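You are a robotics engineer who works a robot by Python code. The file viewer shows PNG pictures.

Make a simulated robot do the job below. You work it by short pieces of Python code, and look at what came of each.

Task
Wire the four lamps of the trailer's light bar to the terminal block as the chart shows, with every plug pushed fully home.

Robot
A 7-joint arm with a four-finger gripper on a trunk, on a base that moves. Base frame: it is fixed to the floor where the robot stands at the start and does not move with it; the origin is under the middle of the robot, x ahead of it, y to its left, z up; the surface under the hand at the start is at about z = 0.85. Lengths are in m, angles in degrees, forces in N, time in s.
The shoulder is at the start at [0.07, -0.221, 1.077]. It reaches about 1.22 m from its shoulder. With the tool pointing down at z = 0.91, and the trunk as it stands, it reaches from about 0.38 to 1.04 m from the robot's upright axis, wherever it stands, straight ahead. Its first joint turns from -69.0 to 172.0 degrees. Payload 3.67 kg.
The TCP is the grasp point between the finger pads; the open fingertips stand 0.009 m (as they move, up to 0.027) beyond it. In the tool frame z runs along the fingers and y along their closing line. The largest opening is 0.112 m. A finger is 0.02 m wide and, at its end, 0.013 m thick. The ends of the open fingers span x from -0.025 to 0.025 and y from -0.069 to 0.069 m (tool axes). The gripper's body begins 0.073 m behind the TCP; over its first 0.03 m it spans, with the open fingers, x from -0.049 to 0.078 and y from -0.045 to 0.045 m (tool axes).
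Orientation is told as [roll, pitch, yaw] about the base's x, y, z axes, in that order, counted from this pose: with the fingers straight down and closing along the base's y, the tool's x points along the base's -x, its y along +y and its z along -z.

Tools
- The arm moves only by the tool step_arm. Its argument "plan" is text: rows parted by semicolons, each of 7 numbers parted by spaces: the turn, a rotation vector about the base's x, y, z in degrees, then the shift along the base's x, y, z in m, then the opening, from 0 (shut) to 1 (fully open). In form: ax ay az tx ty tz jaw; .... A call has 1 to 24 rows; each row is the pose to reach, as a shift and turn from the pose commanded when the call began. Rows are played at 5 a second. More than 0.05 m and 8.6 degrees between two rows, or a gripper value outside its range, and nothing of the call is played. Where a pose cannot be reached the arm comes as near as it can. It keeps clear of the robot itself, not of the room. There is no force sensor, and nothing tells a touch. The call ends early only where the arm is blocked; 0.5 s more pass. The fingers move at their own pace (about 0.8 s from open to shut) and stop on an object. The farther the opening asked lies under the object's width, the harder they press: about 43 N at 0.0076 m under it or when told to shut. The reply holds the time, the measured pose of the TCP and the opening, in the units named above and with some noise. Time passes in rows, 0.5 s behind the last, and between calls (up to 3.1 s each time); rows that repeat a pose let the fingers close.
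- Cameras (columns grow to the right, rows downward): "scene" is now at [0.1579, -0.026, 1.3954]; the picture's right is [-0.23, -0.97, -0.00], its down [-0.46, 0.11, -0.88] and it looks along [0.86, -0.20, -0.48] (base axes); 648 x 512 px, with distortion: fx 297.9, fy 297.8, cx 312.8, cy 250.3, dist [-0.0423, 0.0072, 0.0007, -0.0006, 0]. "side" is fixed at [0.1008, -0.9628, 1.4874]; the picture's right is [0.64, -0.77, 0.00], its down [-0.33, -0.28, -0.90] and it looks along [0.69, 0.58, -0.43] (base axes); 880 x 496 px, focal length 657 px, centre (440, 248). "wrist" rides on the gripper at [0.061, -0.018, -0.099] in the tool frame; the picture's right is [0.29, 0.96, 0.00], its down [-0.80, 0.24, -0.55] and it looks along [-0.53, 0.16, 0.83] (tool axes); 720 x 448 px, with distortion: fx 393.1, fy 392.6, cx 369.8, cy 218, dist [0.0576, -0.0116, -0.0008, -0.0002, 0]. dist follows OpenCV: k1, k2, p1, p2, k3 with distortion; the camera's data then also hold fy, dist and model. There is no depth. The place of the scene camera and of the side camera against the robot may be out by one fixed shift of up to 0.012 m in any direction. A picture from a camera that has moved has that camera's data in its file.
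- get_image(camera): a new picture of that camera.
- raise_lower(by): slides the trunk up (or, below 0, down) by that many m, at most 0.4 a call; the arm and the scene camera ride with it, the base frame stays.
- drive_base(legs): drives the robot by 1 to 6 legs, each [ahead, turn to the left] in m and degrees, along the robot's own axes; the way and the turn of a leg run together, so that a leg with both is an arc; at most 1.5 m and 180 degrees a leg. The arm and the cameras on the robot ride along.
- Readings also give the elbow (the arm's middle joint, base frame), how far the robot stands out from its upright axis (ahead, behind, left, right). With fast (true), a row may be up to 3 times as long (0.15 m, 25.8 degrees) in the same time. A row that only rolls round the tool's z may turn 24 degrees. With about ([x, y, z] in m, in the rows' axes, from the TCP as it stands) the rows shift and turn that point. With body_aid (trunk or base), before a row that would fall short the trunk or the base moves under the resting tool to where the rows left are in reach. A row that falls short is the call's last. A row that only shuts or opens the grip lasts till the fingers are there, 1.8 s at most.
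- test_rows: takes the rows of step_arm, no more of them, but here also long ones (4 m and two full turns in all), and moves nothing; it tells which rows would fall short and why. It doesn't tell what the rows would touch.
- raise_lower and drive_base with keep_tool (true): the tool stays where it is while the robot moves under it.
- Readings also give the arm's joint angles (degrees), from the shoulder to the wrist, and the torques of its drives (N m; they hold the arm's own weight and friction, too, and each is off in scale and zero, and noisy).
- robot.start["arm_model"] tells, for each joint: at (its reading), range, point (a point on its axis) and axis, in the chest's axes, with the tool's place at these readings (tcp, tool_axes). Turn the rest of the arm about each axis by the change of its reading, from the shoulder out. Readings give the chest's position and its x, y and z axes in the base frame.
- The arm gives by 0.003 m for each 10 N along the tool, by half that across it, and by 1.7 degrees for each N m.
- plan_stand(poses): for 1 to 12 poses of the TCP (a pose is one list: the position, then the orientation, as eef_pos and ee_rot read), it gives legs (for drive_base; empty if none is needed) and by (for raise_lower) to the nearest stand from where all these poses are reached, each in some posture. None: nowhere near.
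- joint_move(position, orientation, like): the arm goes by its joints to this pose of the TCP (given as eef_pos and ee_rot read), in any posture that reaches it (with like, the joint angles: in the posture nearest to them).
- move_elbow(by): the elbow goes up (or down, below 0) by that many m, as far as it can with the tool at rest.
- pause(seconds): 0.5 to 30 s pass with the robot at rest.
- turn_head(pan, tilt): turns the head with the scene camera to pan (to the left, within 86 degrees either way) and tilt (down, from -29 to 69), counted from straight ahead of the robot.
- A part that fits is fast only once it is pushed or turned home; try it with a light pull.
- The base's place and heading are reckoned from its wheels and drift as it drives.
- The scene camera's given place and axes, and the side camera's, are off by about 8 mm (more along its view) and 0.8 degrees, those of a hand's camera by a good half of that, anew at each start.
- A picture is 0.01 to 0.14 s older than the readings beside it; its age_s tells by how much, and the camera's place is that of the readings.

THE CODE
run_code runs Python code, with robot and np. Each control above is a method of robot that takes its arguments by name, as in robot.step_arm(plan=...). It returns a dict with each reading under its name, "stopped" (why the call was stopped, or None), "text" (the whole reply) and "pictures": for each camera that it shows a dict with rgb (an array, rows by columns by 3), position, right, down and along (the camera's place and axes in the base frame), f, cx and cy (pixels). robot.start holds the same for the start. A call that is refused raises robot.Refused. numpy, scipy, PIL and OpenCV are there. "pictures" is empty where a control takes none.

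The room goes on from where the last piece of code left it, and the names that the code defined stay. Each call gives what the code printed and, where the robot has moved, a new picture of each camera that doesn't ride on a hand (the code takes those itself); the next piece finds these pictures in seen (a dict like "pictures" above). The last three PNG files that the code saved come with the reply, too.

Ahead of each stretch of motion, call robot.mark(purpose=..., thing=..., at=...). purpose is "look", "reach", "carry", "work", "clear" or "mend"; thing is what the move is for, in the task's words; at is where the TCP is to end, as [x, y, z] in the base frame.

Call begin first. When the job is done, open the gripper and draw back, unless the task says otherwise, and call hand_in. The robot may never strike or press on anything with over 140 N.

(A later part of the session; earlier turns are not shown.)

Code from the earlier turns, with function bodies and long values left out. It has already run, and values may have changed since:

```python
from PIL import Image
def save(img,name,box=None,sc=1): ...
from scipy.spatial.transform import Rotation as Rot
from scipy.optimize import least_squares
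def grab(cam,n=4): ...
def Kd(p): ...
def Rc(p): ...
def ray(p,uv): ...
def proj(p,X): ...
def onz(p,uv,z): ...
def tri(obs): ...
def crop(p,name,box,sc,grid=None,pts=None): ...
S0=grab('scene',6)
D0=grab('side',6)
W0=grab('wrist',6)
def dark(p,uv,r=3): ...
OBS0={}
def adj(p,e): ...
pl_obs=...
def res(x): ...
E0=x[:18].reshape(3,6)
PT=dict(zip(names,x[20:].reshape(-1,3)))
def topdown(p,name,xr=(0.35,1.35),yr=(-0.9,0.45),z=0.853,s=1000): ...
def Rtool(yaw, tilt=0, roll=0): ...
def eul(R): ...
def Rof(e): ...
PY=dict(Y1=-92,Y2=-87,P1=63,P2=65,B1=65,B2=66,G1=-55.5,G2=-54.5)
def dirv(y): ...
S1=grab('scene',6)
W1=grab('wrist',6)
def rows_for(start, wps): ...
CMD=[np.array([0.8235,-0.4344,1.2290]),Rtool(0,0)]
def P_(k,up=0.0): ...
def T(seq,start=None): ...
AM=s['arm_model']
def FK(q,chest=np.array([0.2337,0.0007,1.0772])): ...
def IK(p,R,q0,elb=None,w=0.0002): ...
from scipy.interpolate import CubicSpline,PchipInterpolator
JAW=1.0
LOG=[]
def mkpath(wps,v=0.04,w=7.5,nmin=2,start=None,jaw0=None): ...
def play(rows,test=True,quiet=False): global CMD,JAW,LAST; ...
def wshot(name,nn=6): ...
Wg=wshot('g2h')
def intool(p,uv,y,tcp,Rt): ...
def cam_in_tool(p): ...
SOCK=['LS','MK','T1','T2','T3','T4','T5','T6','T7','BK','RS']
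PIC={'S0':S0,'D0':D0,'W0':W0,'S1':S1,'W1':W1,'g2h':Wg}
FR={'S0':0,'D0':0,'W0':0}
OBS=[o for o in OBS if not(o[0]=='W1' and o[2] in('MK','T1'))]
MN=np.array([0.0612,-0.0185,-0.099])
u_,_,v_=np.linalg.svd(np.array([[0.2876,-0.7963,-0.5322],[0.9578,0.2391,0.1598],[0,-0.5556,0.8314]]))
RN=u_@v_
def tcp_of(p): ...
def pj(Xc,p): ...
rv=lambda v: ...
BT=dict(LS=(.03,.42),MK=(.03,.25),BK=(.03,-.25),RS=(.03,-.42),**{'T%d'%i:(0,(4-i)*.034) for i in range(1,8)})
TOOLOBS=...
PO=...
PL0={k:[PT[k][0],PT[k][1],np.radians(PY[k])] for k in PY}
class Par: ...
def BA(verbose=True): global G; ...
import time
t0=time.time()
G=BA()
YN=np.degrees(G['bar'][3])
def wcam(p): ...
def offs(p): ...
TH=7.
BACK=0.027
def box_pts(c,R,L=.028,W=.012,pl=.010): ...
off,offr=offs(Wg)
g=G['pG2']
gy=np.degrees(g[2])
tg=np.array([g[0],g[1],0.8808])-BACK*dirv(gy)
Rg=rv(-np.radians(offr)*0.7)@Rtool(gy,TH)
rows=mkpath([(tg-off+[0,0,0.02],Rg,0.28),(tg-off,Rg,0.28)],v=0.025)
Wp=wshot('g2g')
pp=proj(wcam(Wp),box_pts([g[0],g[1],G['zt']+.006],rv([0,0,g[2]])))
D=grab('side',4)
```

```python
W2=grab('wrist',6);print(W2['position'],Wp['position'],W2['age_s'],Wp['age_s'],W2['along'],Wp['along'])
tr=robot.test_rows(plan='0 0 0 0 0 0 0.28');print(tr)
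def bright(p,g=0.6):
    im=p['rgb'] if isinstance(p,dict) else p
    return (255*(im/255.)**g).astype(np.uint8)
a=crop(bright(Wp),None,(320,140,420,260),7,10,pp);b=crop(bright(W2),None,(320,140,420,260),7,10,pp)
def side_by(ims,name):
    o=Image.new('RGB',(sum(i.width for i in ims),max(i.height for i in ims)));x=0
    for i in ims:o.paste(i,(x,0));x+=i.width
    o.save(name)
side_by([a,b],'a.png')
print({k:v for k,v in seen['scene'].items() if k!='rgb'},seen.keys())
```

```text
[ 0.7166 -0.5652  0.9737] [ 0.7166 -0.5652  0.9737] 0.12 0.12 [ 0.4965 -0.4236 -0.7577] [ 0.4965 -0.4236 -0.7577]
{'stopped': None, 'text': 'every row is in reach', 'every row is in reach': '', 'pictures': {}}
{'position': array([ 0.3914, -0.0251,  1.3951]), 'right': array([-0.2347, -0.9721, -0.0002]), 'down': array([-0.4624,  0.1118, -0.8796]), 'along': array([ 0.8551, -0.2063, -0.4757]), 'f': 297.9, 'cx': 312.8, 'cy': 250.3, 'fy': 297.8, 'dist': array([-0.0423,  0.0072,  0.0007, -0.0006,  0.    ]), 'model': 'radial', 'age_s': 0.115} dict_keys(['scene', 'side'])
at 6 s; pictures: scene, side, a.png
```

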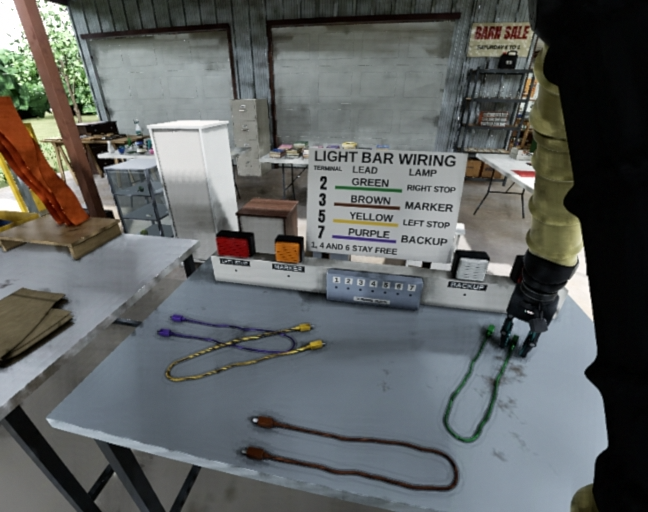

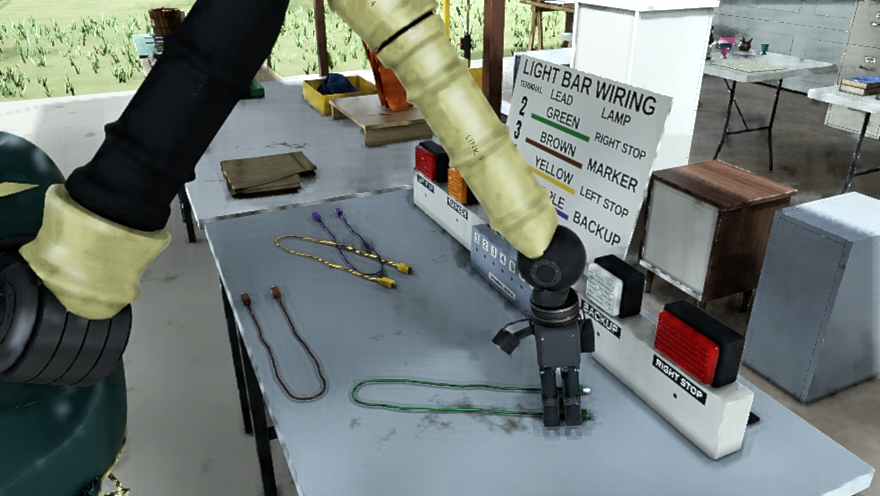

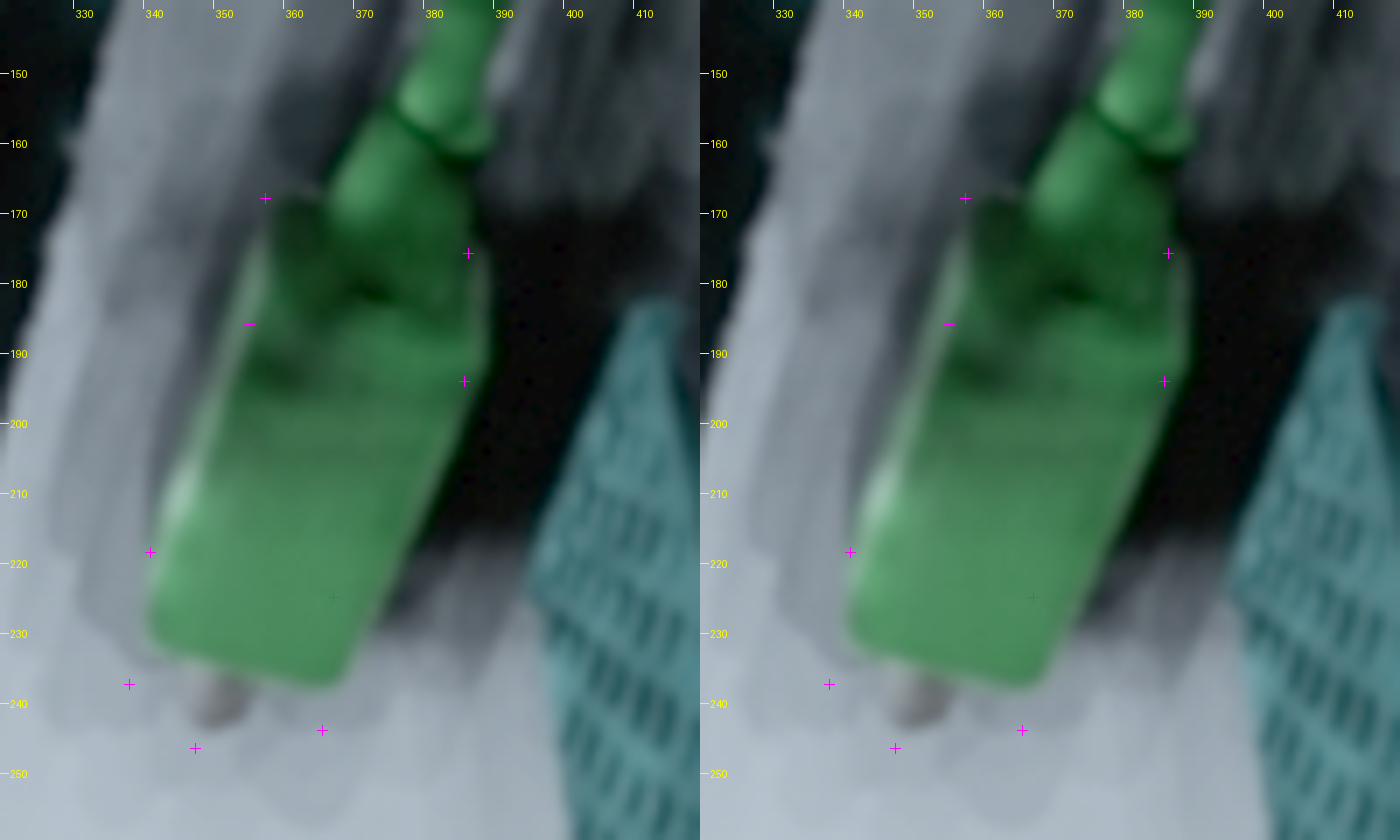

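```python
PIC['g2g']=Wp
PO+=[('g2g','wrist','G2',(1,-1,1),(339,231.5),1.),('g2g','wrist','G2',(1,1,1),(367.3,238.7),1.),('g2g','wrist','G2',(-1,1,1),(389.3,191),1.5),('g2g','wrist','G2',(-1,-1,-1),(357.3,167.5),1.5),('g2g','wrist','G2',(-1,1,-1),(389,176),1.5),('g2g','wrist','G2','tip',(349.3,242.5),1.5)]
G=BA();g=G['pG2'];print(g[:2],np.degrees(g[2]),G['ng2g'],G['ng2h'])
P,R=tcp_of(Wp);P=P+G['ng2g'][:3]
c=np.array([g[0],g[1],G['zt']+G['plug'][2]/2]);print('plug centre in tool',R.T@(c-P),'along',(c-P)@dirv(np.degrees(g[2])),'lat',(c-P)@dirv(np.degrees(g[2])+90),'tcp',P)
Da=adj(D,G['side'])
pts=[P+R@np.array([a,b,0.0262]) for a in(-.025,-.005,.005,.025) for b in(-.0155,-.0285)]
crop(bright(D),'b.png',(520,370,620,440),12,10,proj(Da,np.r_[pts,box_pts(c,rv([0,0,g[2]]),G['plug'][0],G['plug'][1])]))
```

```text
cost 25.54821285791147
scene [ 0.0061  0.0053  0.005   0.0049 -0.0028  0.0017] +- [0.0023 0.0034 0.0016 0.0036 0.003  0.002 ]
side [-0.0013  0.0084  0.0053 -0.0054 -0.0065 -0.0012] +- [0.0031 0.0025 0.0018 0.0019 0.003  0.0025]
wrist [-0.0005  0.0039 -0.0049 -0.0039 -0.0094 -0.0001] +- [0.0004 0.0005 0.0009 0.0021 0.0028 0.002 ]
drift [0.0011 0.0015 0.0007] +- [0.0011 0.0019 0.0019]
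bar [ 1.0103 -0.348   0.8988 -0.4316] +- [0.0009 0.0009 0.0012 0.0026]
h [0.0492] +- [0.0006]
plug [0.0271 0.0127 0.0106 0.01  ] +- [0.0004 0.0003 0.0005 0.0005]
fing [0.0091 0.0261 0.0001 0.0002 0.0001] +- [0.0007 0.001  0.0003 0.0002 0.0002]
M [ 0.0606 -0.0189 -0.1052] zt 0.8496090878350736 yaw -24.73028319603374
[ 0.7903 -0.6348] -54.90674738197775 [ 0.0001 -0.0003  0.0003 -0.0002 -0.0001 -0.    ] [-0.0002  0.0004 -0.0002  0.0004  0.0003  0.0002]
plug centre in tool [-0.0228  0.0017  0.0319] along 0.02661649333613019 lat 0.001828138584369573 tcp [ 0.7735 -0.6141  0.8837]
at 6 s; pictures: b.png
```

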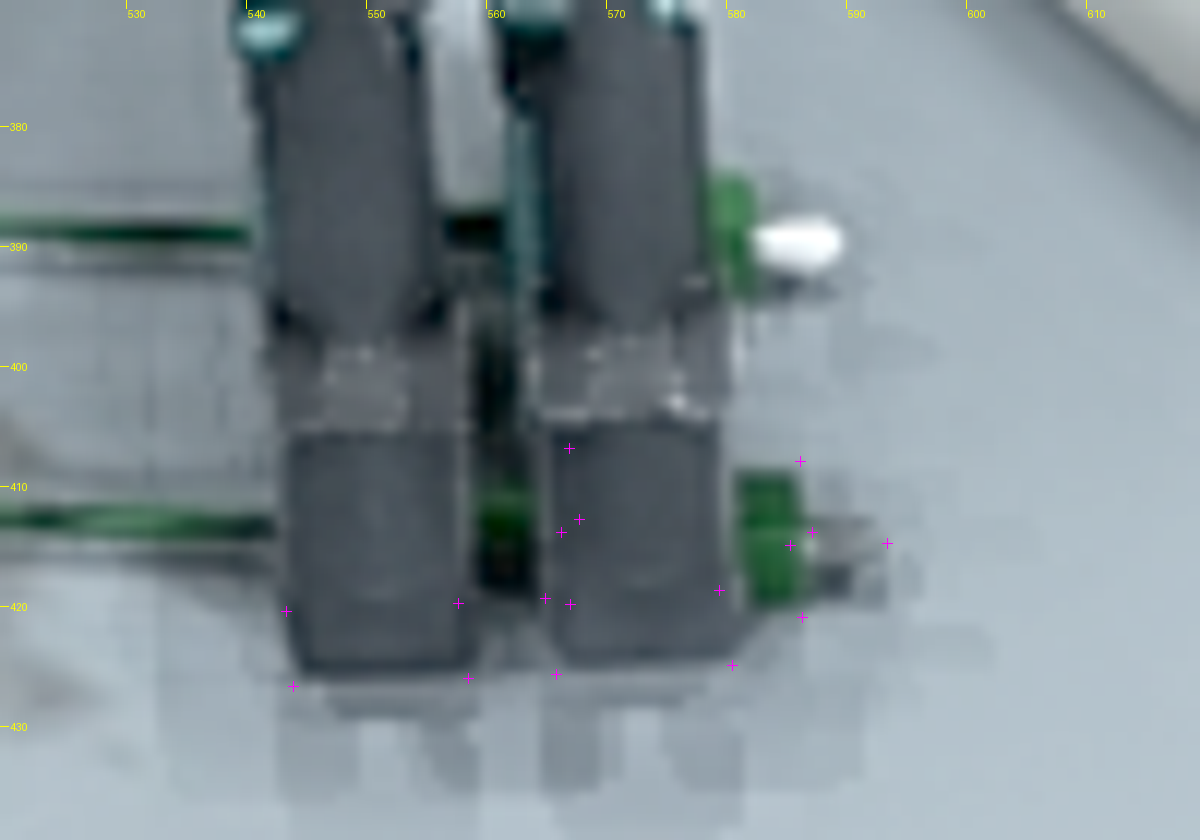

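```python
p1=CMD[0]+[0,0,-0.004]+0.0017*dirv(gy+90)-0.0006*dirv(gy);R1=rv([0,0,np.radians(-0.3)])@CMD[1]
r=play([(p1,R1,0.22),(p1,R1,0.0)])
Wq=wshot('g2c');print(offs(Wq),tcp_of(Wq)[0])
crop(bright(Wq),'a.png',(290,60,490,300),5,10)
D=grab('side',4);crop(bright(D),'b.png',(520,370,620,440),12,10)
```

```text
t 6.6 rows 2 pos [0.7729, -0.612, 0.879] rot [-0.1, -7.4, -54.5] gap 0.0132 err mm n,t,z [-0.3 -0.8  0.3] rot err [-0.24 -0.21  0.03] stopped None
   q [144.8, 8.9, -41.6, 117.0, 33.6, -27.1, -13.9] tau [25.1, -20.65, -9.37, -5.77, 0.07, 0.13, 0.01] elbow [0.6202, -0.3236, 1.4771] chest [0.2335, 0.0007, 1.0769]
(array([ 0.0002, -0.0013,  0.0007]), array([-0.2344, -0.1367,  0.1108])) [ 0.7737 -0.6127  0.8794]
at 7 s; pictures: scene, side, a.png, b.png
```

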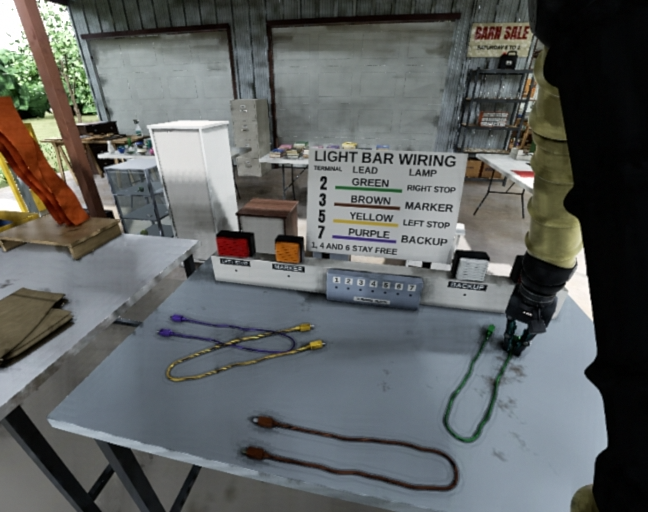

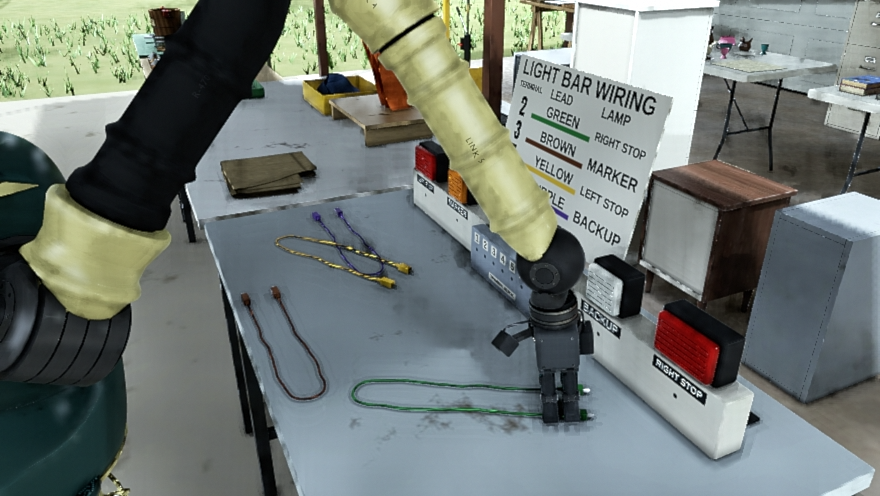

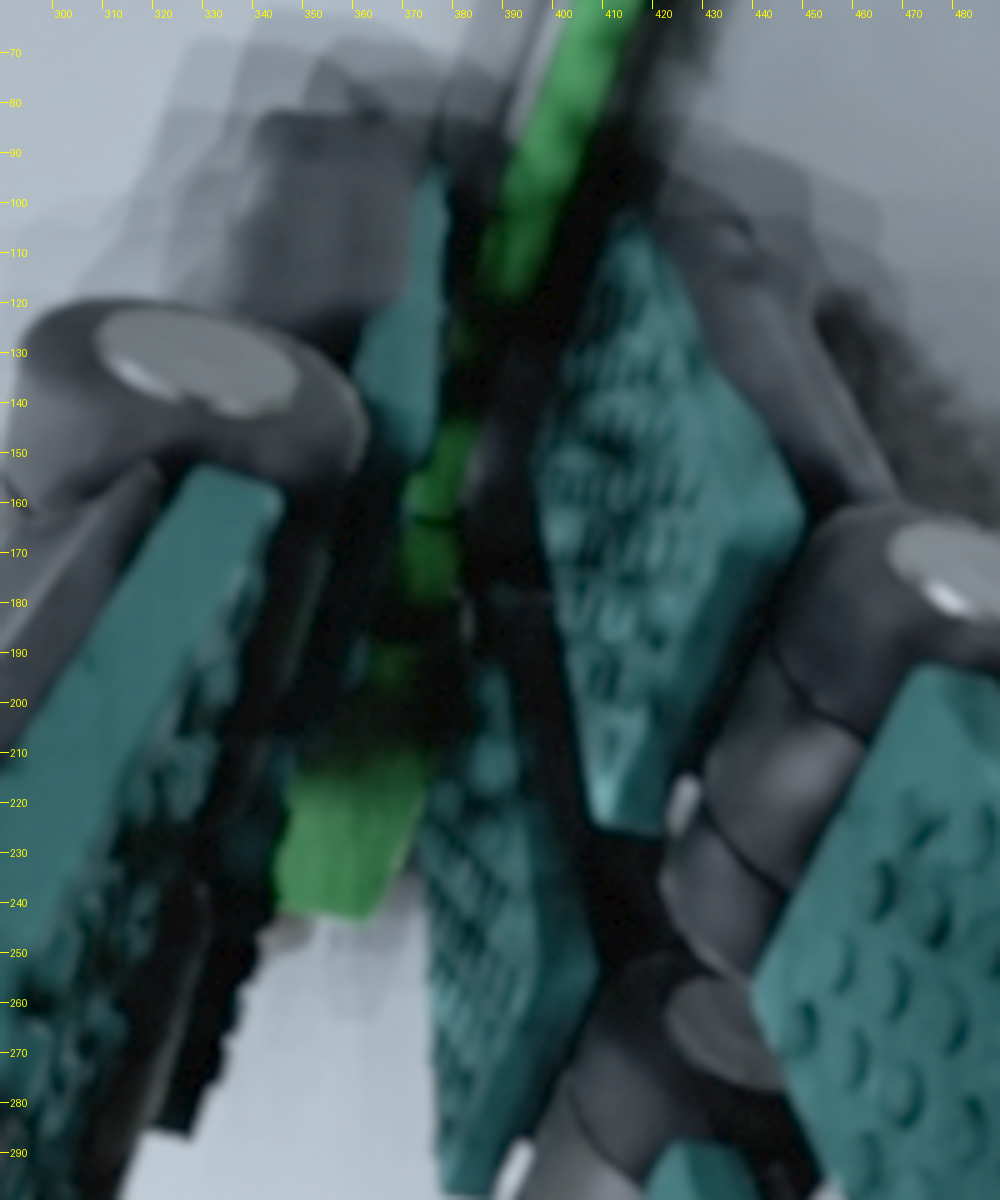

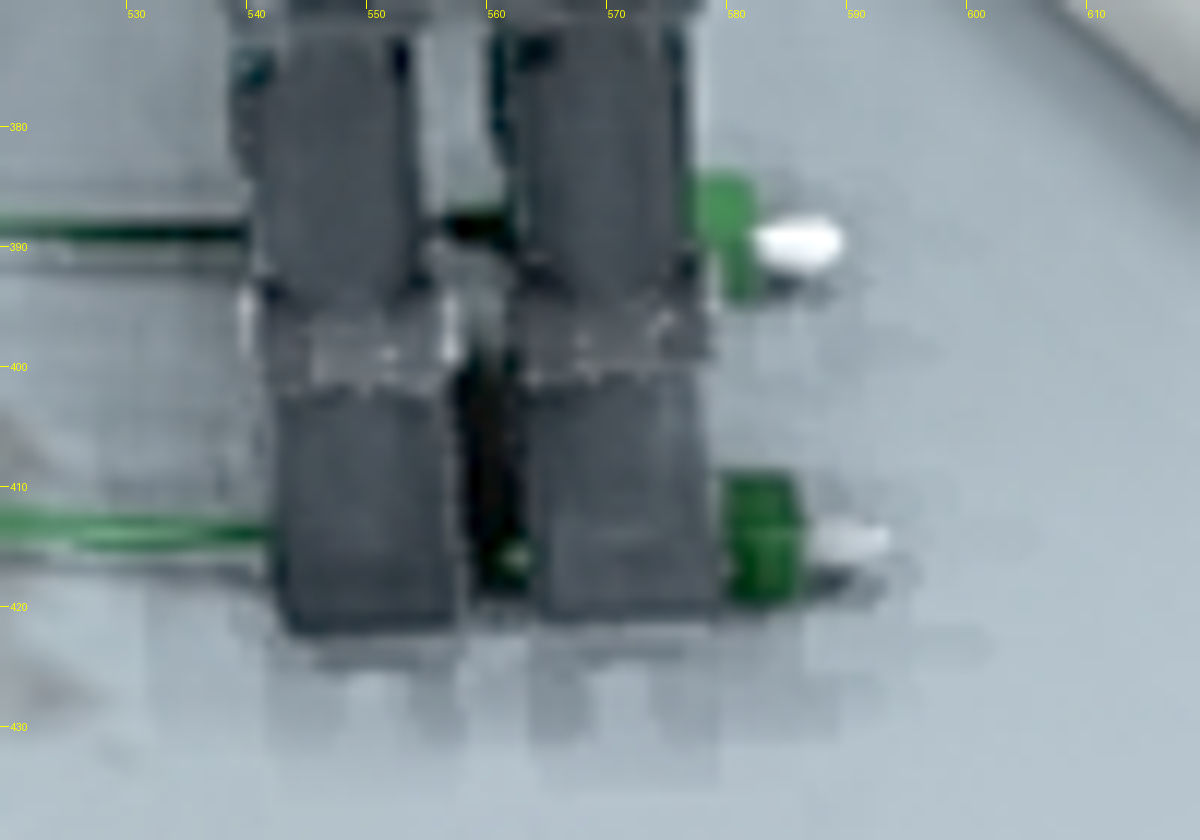

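```python
def mkpath(wps,v=0.04,w=7.5,start=None,jaw0=None,tail=(0.6,0.25,0.04),head=(0.5,)):
    p0,Rs=start or CMD
    Ps=np.array([p0]+[np.array(q[0],float) for q in wps])
    Rv=np.array([np.zeros(3)]+[Rot.from_matrix(q[1]@Rs.T).as_rotvec(degrees=True) for q in wps])
    J=np.array([JAW if jaw0 is None else jaw0]+[q[2] for q in wps])
    d=np.maximum(np.linalg.norm(np.diff(Ps,axis=0),axis=1)/v,np.linalg.norm(np.diff(Rv,axis=0),axis=1)/w)+1e-6
    u=np.r_[0,np.cumsum(d)];f=PchipInterpolator(u,np.c_[Ps,Rv,J])
    uu=np.linspace(0,u[-1],400);Y=f(uu)
    ds=np.maximum(np.linalg.norm(np.diff(Y[:,:3],axis=0),axis=1)/v,np.linalg.norm(np.diff(Y[:,3:6],axis=0),axis=1)/w)+1e-9
    S=np.r_[0,np.cumsum(ds)];L=S[-1]
    m=max(0,int(np.ceil(L-sum(tail)-sum(head))));wt=np.r_[head,np.ones(m),tail]
    sk=np.cumsum(wt)/wt.sum()*L;Y=f(np.interp(sk,S,uu))
    return [(y[:3],Rot.from_rotvec(y[3:6],degrees=True).as_matrix()@Rs,float(np.clip(y[6],0,1))) for y in Y]
YN=np.degrees(G['bar'][3]);n=dirv(YN);t=dirv(YN+90);up=np.array([0,0,1.])
Pg,Rg=tcp_of(Wq)
HOLD=dict(tip=Rg.T@(0.0508*dirv(-54.6)+[0,0,G['zt']+.0065-Pg[2]]),R=Rg.T@rv([0,0,np.radians(-54.6)]));HOLD['tip'][1]=0;print(HOLD)
def sock_pose(k,d,dl=0,dz=0):
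    # true TCP pose with the pin's tip d before the socket's face
    R=Rtool(YN,np.degrees(np.arctan2(HOLD['R'][2,0],-HOLD['R'][0,0])))
    return G['sock'][k]-d*n+dl*t+dz*up-R@HOLD['tip'],R
OFF=np.array([0.0006,-0.0009,0.0005])
p,R=sock_pose('RS',0.014);print(p,eul(R))
robot.mark(purpose='carry',thing='green plug to the RIGHT STOP socket',at=[float(v) for v in sock_pose('RS',0)[0]])
rows=mkpath([(CMD[0]+[0,0,0.022]+0.004*n,CMD[1],0),(p-OFF-0.02*n,R,0),(p-OFF,R,0)],v=0.03)
r=play(rows)
Wa=wshot('rs1');print(offs(Wa))
Pa,Ra=tcp_of(Wa)
pts=proj(wcam(Wa),[G['sock']['RS'],Pa+Ra@HOLD['tip']]);print(pts)
crop(bright(Wa),'a.png',(290,160,430,310),8,10,pts)
D=grab('side',4);crop(bright(D),'b.png',(590,280,730,430),8,10,proj(adj(D,G['side']),[G['sock']['RS'],Pa+Ra@HOLD['tip']]))
```

```text
{'tip': array([-0.0474,  0.    ,  0.0296]), 'R': array([[-0.9918, -0.0033, -0.128 ],
       [-0.003 ,  1.    , -0.0028],
       [ 0.128 , -0.0024, -0.9918]])}
[ 0.8029 -0.715   0.9223] [ -0.      -7.3535 -24.7303]
t 8.8 rows 9 pos [0.8019, -0.7149, 0.9226] rot [0.2, -7.4, -25.1] gap 0.0132 err mm n,t,z [-0.  -0.9  0.8] rot err [ 0.16 -0.13 -0.34] stopped None
   q [149.1, 19.9, -43.2, 103.3, 18.3, -35.7, -35.2] tau [24.92, -32.06, -6.01, -8.33, 0.12, 0.19, 0.0] elbow [0.5724, -0.4223, 1.4711] chest [0.2337, 0.0006, 1.0769]
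(array([ 0.    , -0.0006,  0.0007]), array([ 0.0903, -0.0328, -0.2828]))
[[336.9411 272.4897]
 [343.9188 251.811 ]]
at 9 s; pictures: scene, side, a.png, b.png
```

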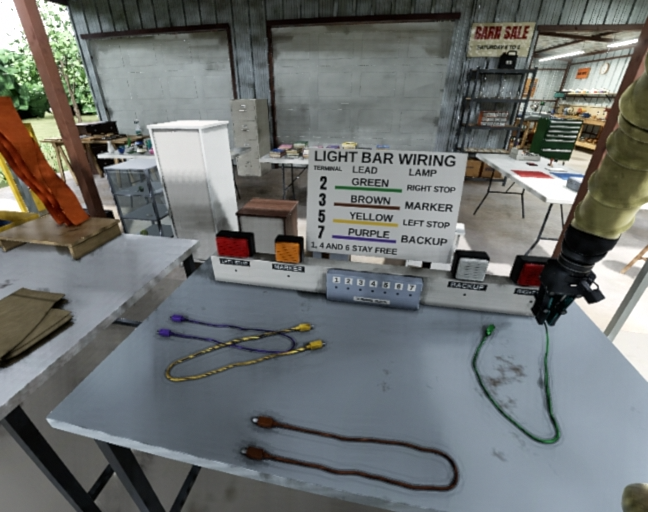

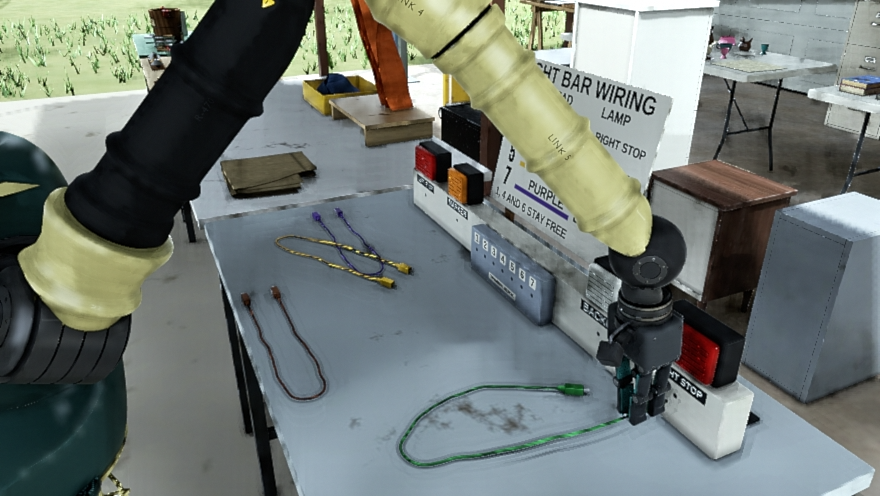

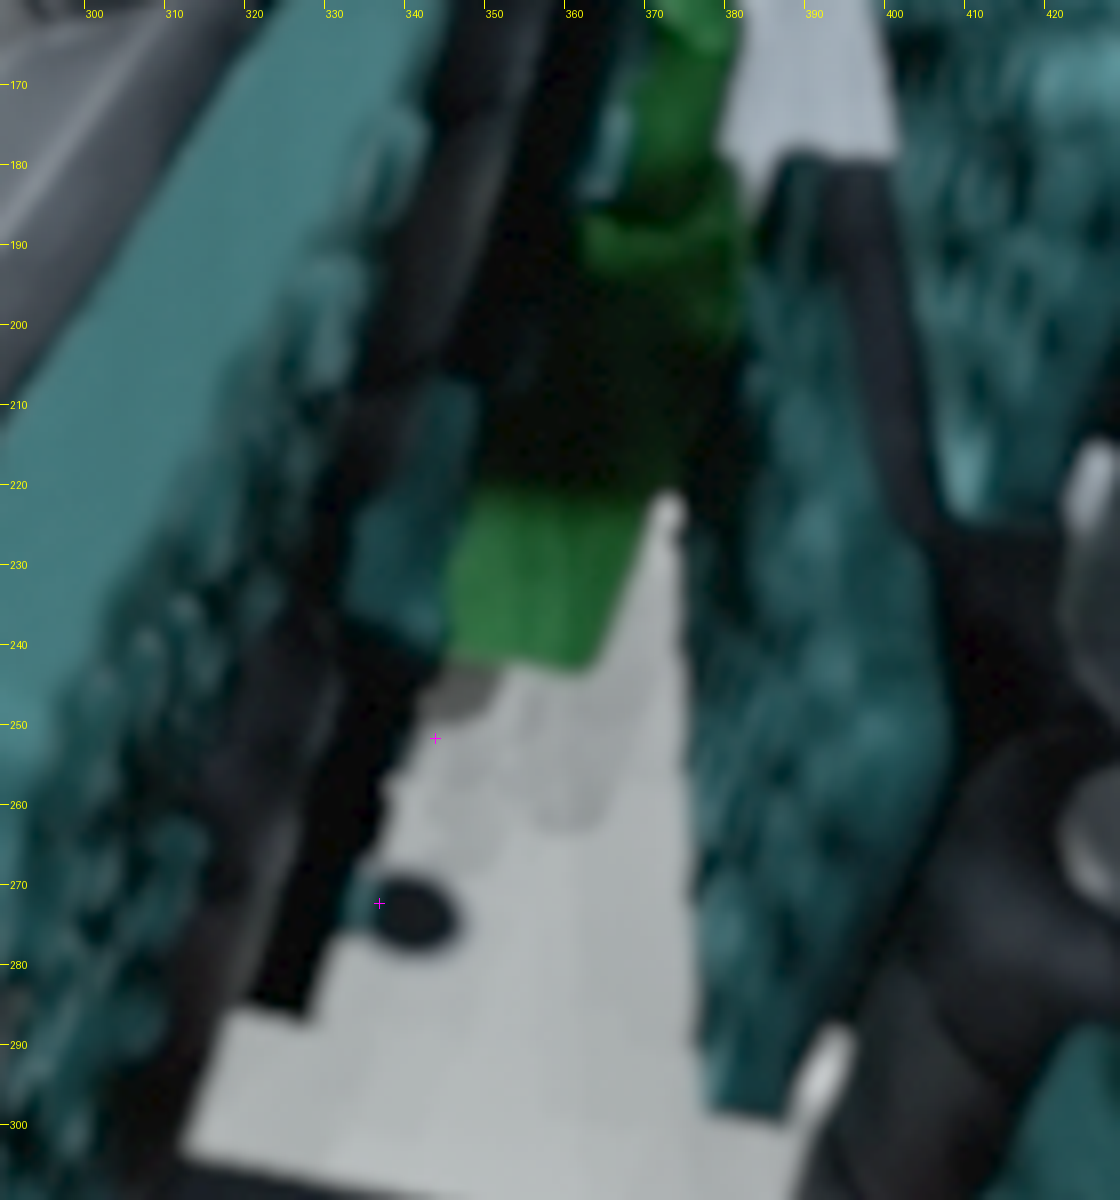

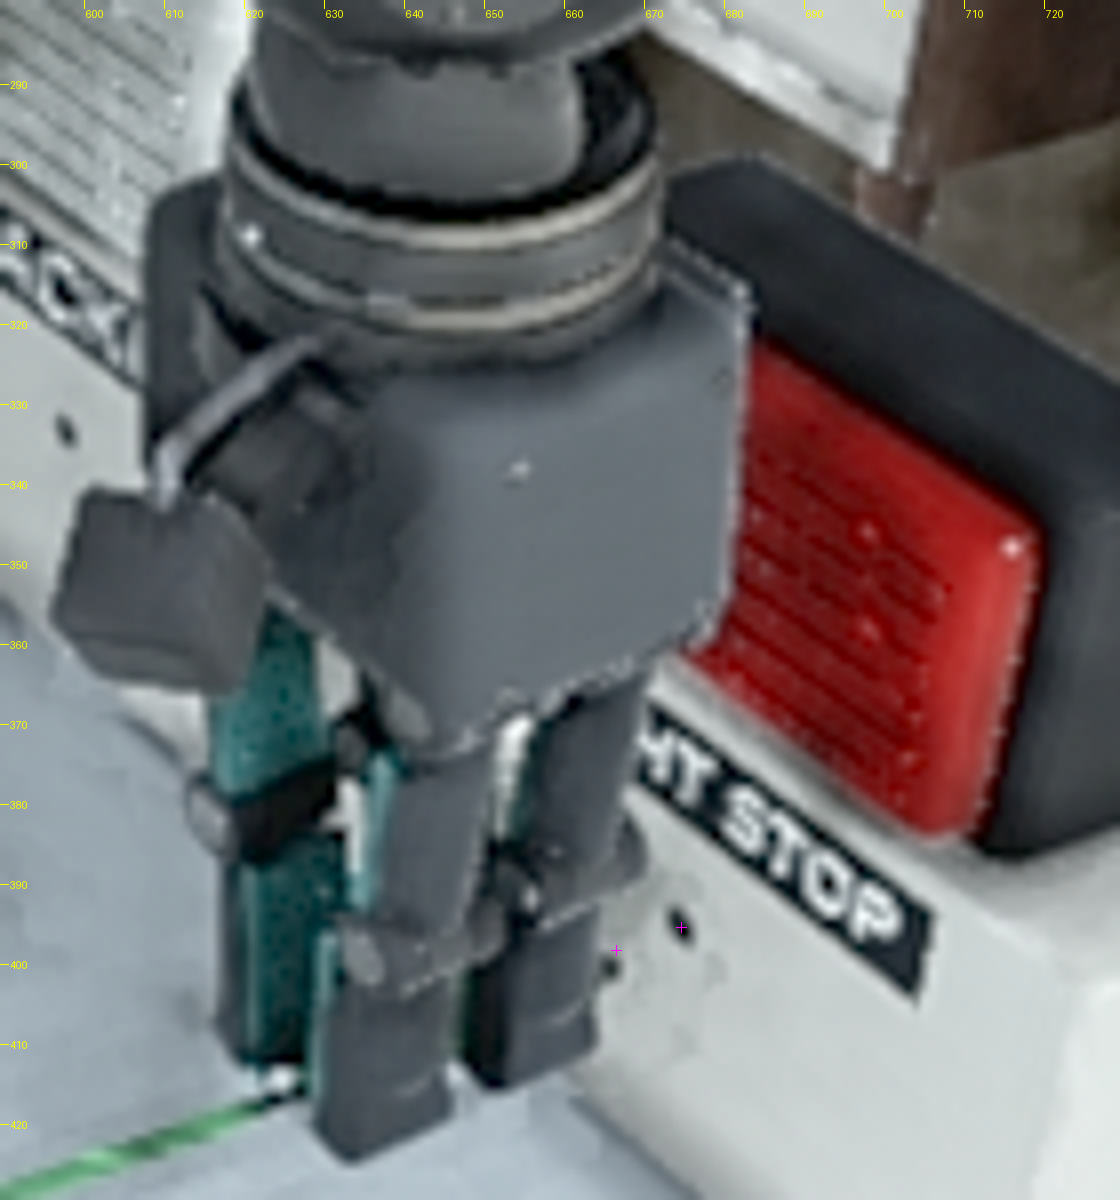

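```python
Dr=grab('side',12);Wa['rgb']=grab('wrist',12)['rgb']
a=crop(Dr,None,(655,385,685,410),24,5);b=crop(bright(Wa),None,(328,232,372,284),12,5)
side_by([a,b],'a.png')
Da=adj(Dr,G['side']);X=G['sock']['RS']
for nm,v in zip('ntz',(n,t,up)): print(nm,proj(Da,X+v*.001)-proj(Da,X),proj(wcam(Wa),X+v*.001)-proj(wcam(Wa),X))
print(dark(Dr,(674.6,395.3),3))
g_=Dr['rgb'].astype(float).mean(2);print(g_[396:405,661:671].round())
```

```text
n [[ 0.5582 -0.1993]] [[-0.4778  1.3535]]
t [[-0.521 -0.42 ]] [[2.1001 0.4575]]
z [[ 0.1125 -0.5826]] [[-0.2303  1.6501]]
[674.5318 395.1777]
[[ 34.  41.  51.  81. 108. 103. 105. 109. 116. 136.]
 [ 37.  42.  53.  88. 120. 112. 112. 128. 132. 139.]
 [ 38.  44.  56.  89. 121. 123. 121. 143. 139. 141.]
 [ 41.  47.  56.  74.  66.  73. 110. 150. 135. 132.]
 [ 41.  47.  58.  67.  34.  22.  73. 149. 148. 141.]
 [ 41.  45.  59.  62.  35.  18.  74. 157. 151. 143.]
 [ 41.  46.  59.  52.  63.  71. 111. 159. 140. 143.]
 [ 44.  46.  60.  62. 117. 146. 154. 152. 136. 147.]
 [ 40.  51.  61.  91. 158. 160. 153. 150. 144. 152.]]
at 9 s; pictures: a.png
```

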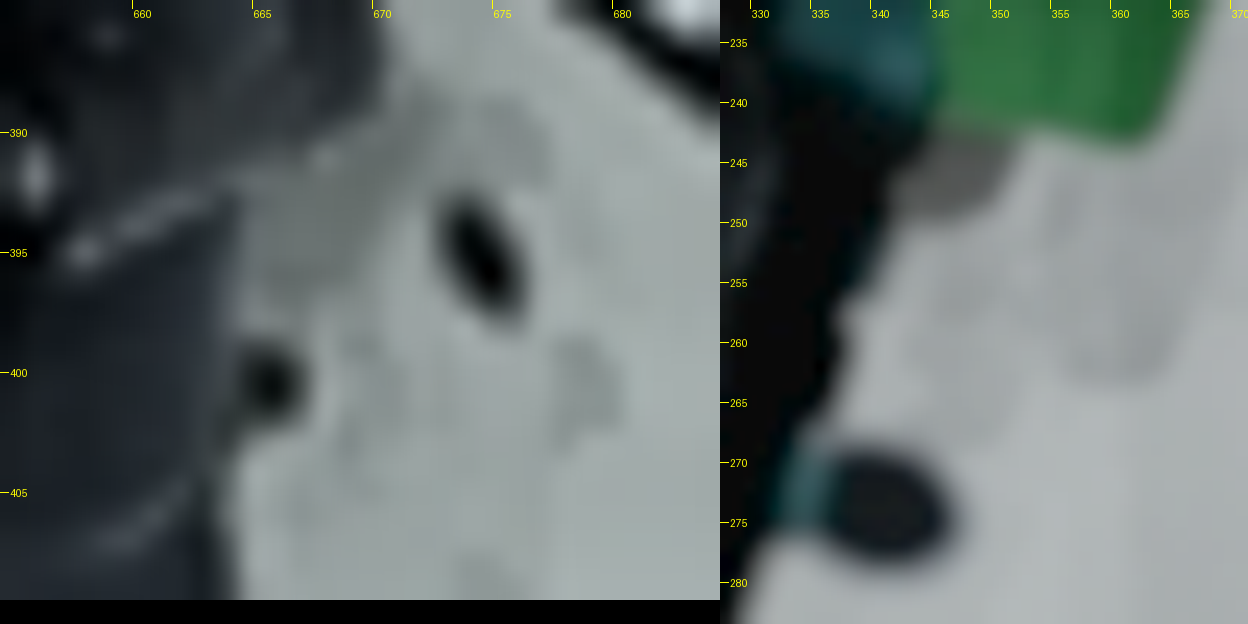

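```python
def relsolve(Wp_,tipw,holew,Dp_=None,tips=None,holes=None,k=None):
    # hole and tip triangulated with the same two cameras; returns hole - tip in n,t,z (mm)
    wc=wcam(Wp_);dc=adj(Dp_,G['side'])
    H,rh=tri([(wc,holew),(dc,holes)]);Tp,rt=tri([(wc,tipw),(dc,tips)])
    def f(x): return np.r_[(proj(wc,H-x)-proj(wc,H))[0]-(np.array(tipw)-holew),2*((proj(dc,H-x)-proj(dc,H))[0]-(np.array(tips)-holes))]
    o=least_squares(f,H-Tp,x_scale=1e-3);x=o.x
    return np.array([x@n,x@t,x[2]])*1e3,o.fun,H,rh
print(relsolve(Wa,(346,245.4),(340.6,273.6),Dr,(665.6,400.5),(674.55,395.2)),G['sock']['RS'])
robot.mark(purpose='carry',thing='green plug to the RIGHT STOP socket',at=[float(v) for v in sock_pose('RS',0)[0]])
Rn=rv([0,0,np.radians(0.25)])@CMD[1]
p=CMD[0]+0.0125*n+0.0016*t+0.0015*up
r=play(mkpath([(p,Rn,0)],head=(),tail=(0.7,0.27,0.03)))
Wb=wshot('rs2',10);print(offs(Wb));Dr=grab('side',10)
a=crop(Dr,None,(655,385,685,410),24,5);b=crop(bright(Wb),None,(328,232,372,284),12,5)
side_by([a,b],'a.png')
```

```text
(array([17.1768,  1.7363,  1.9114]), array([ 0.0046, -0.02  ,  0.0201, -0.0242]), array([ 0.8646, -0.7411,  0.8972]), [0.0001, 0.0001]) [ 0.8618 -0.7421  0.899 ]
t 9.7 rows 3 pos [0.8134, -0.7188, 0.9236] rot [0.1, -7.4, -24.6] gap 0.0132 err mm n,t,z [-0.4 -1.3  0.3] rot err [ 0.07 -0.08 -0.11] stopped None
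   q [148.3, 20.2, -42.6, 101.5, 18.2, -36.6, -34.9] tau [25.27, -32.15, -5.91, -8.52, 0.2, 0.16, -0.03] elbow [0.5795, -0.4227, 1.4722] chest [0.2338, 0.0004, 1.0769]
(array([-0.0003, -0.0009, -0.0001]), array([ 0.0606, -0.0008, -0.0819]))
at 10 s; pictures: scene, side, a.png
```

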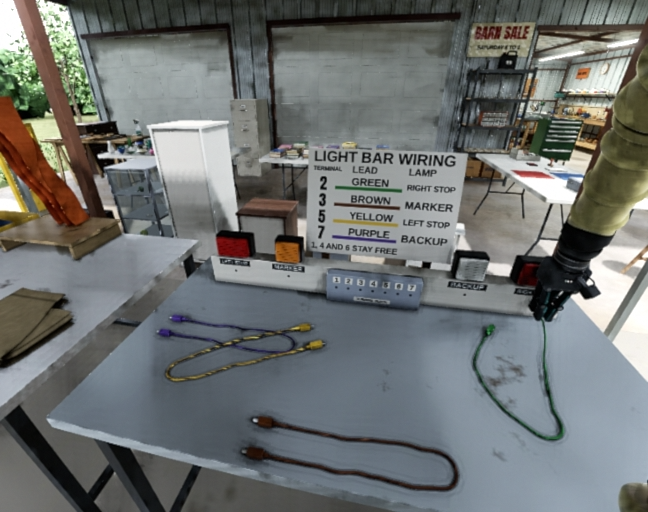

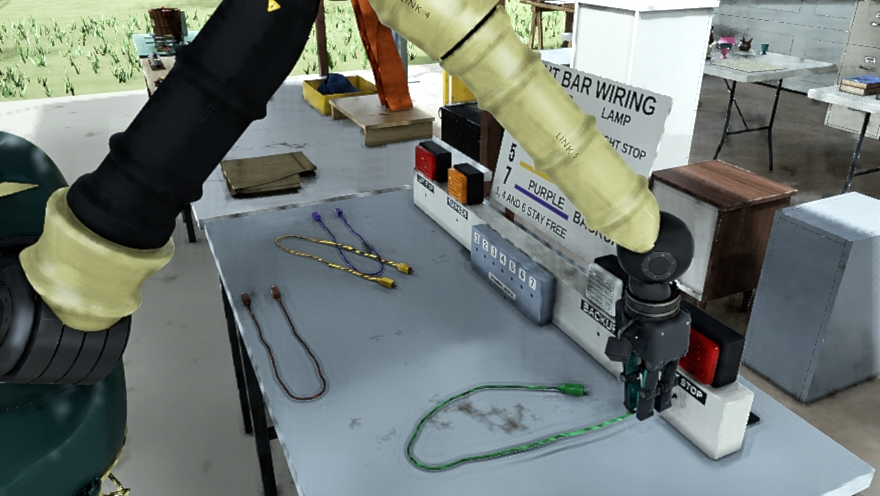

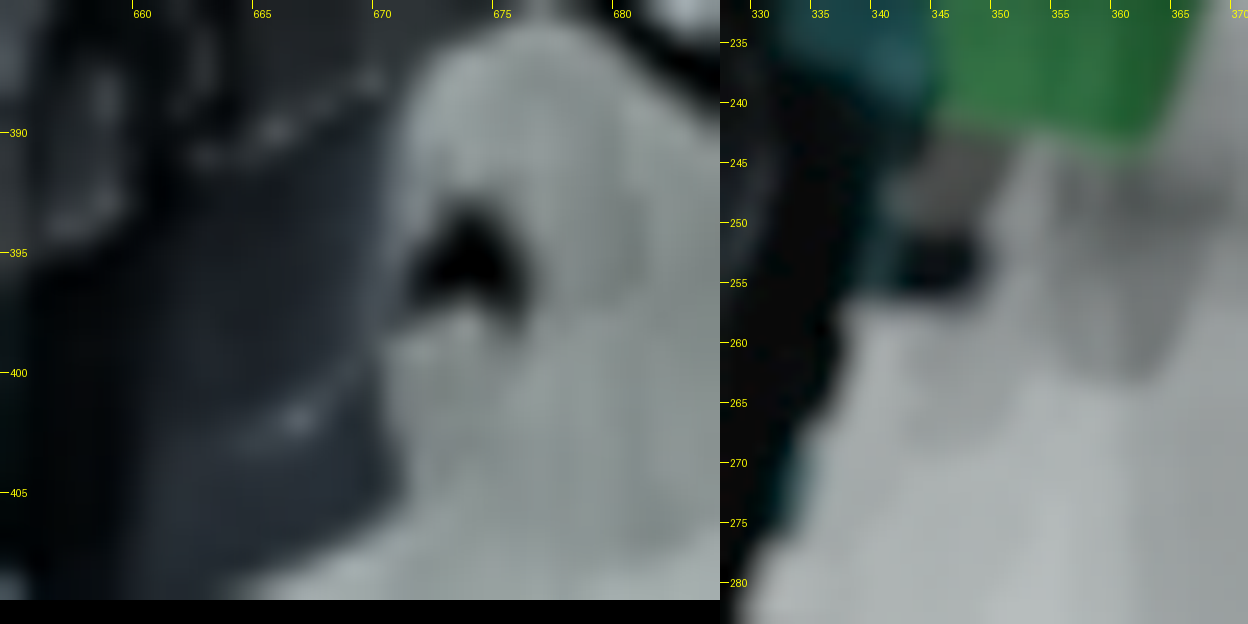

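```python
robot.mark(purpose='work',thing='push the green plug home in RIGHT STOP',at=[float(v) for v in CMD[0]+0.0125*n])
pre=CMD[0].copy()
rows=[(pre+d*n-0.0002*t,CMD[1],0) for d in (0.004,0.008,0.012,0.015,0.0155)]
r=play(rows)
Wc=wshot('rs3',8);o=offs(Wc);print(o[0]@n,o[0]@t,o[0][2],o[1]);Dr=grab('side',8)
a=crop(Dr,None,(645,370,695,420),14,5);b=crop(bright(Wc),None,(318,200,392,284),9,5)
side_by([a,b],'a.png')
```

```text
t 11.0 rows 5 pos [0.8253, -0.7246, 0.923] rot [0.1, -7.1, -24.7] gap 0.0132 err mm n,t,z [-2.7 -1.3 -0.3] rot err [ 0.2   0.19 -0.21] stopped None
   q [146.9, 20.4, -42.1, 99.2, 18.1, -38.2, -34.0] tau [26.14, -33.11, -2.26, -12.15, 1.48, 1.87, -0.14] elbow [0.5883, -0.4249, 1.4624] chest [0.2324, 0.0, 1.0778]
-0.0021492791331642227 -0.001034976595433548 -0.00046176839824829674 [ 0.2256  0.3203 -0.23  ]
at 11 s; pictures: scene, side, a.png
```

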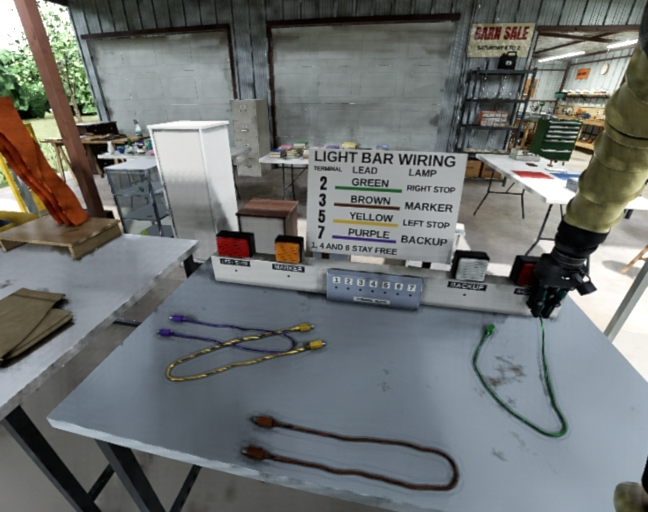

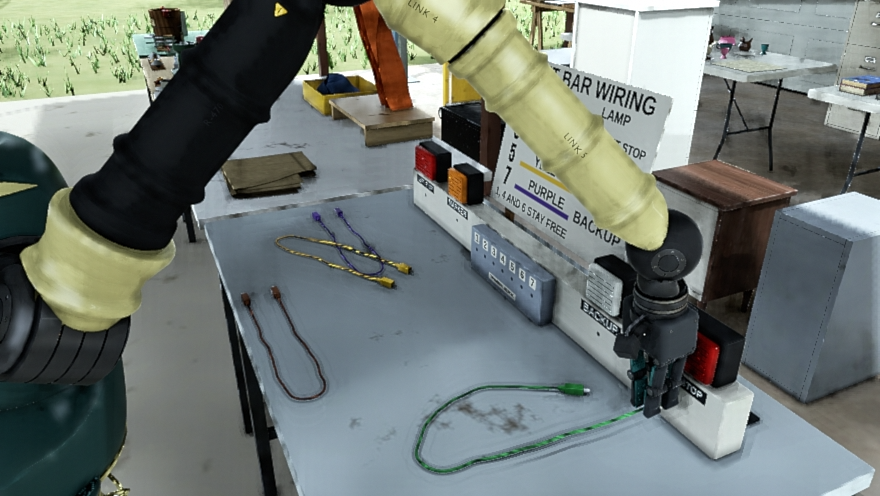

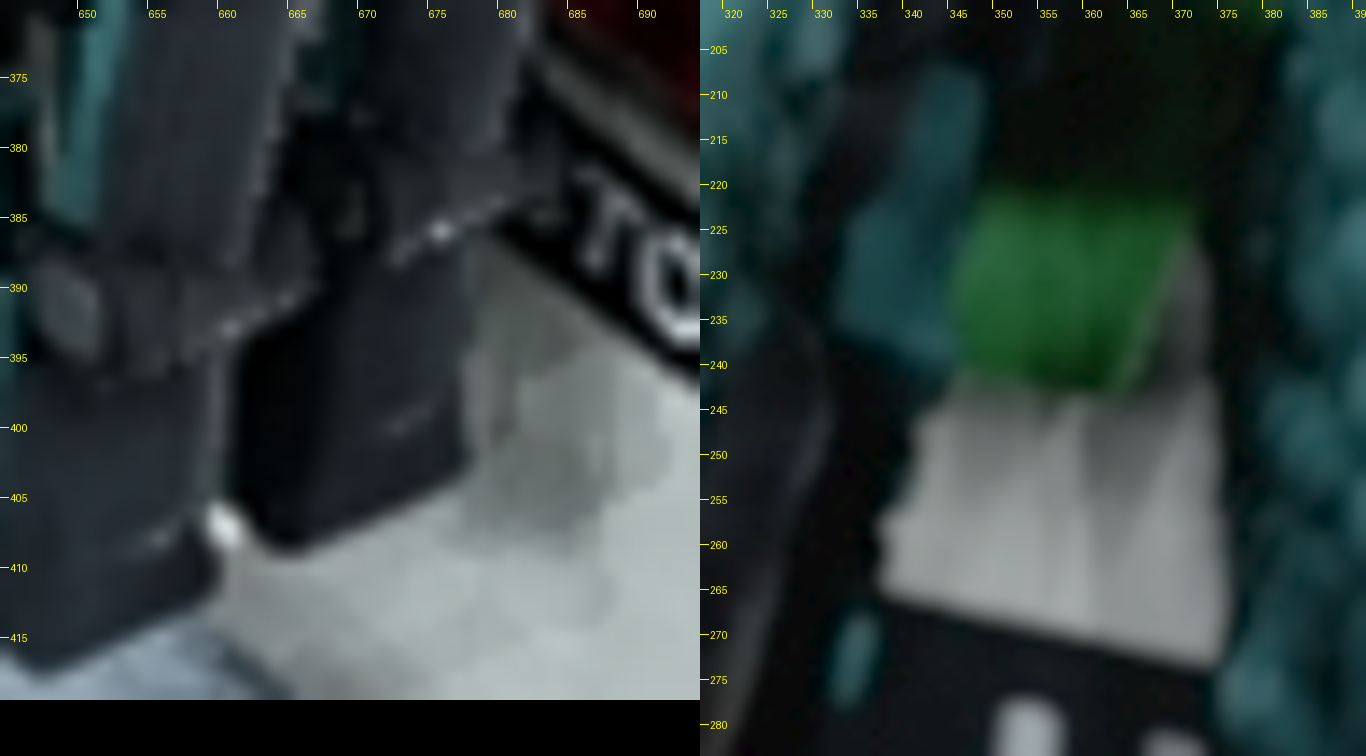

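```python
def Jac(q,pt=None):
    P,R,pts=FK(q);P=P if pt is None else P+R@pt
    Rr=np.eye(3);J=[]
    for i in range(7):
        a=np.array(AM['axis'][i]);a/=np.linalg.norm(a);aw=Rr@a;J.append(np.r_[np.cross(aw,P-pts[i]),aw]);Rr=Rr@rv(a*np.radians(q[i]-AM['at'][i]))
    return np.array(J)
def force(i,ref):
    J=Jac(LOG[i]['q'],np.array([-0.04,0,0.028]))[:,:3];d=np.array(LOG[i]['tau'])-LOG[ref]['tau'];w=1/np.array([1,1,.6,.5,.12,.12,.1])
    F=np.linalg.lstsq(J*w[:,None],d*w,rcond=None)[0];return np.round([F@n,F@t,F[2]],1)
ref=len(LOG)-2;print(force(-1,ref))
r=play([(CMD[0]+0.002*n,CMD[1],0),(CMD[0]+0.003*n,CMD[1],0)]);print(force(-1,ref))
Wd=wshot('rs4',8);print([(tcp_of(w_)[0]@n).round(4) for w_ in (Wb,Wc,Wd)])
a=crop(bright(Wc),None,(318,200,392,290),9,5);b=crop(bright(Wd),None,(318,200,392,290),9,5)
side_by([a,b],'a.png')
```

```text
[11.1  2.6 -3.6]
t 11.6 rows 2 pos [0.8254, -0.7247, 0.9233] rot [0.2, -6.7, -24.8] gap 0.0132 err mm n,t,z [-5.6 -1.4  0. ] rot err [ 0.45  0.51 -0.3 ] stopped None
   q [146.7, 20.4, -42.1, 99.0, 18.0, -38.6, -33.9] tau [27.44, -34.95, -0.93, -16.62, 2.08, 3.66, -0.09] elbow [0.5901, -0.4264, 1.4613] chest [0.232, 0.0002, 1.0778]
[19.3  1.9 -3.6]
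[np.float64(1.0401), np.float64(1.0533), np.float64(1.0529)]
at 12 s; pictures: scene, side, a.png
```

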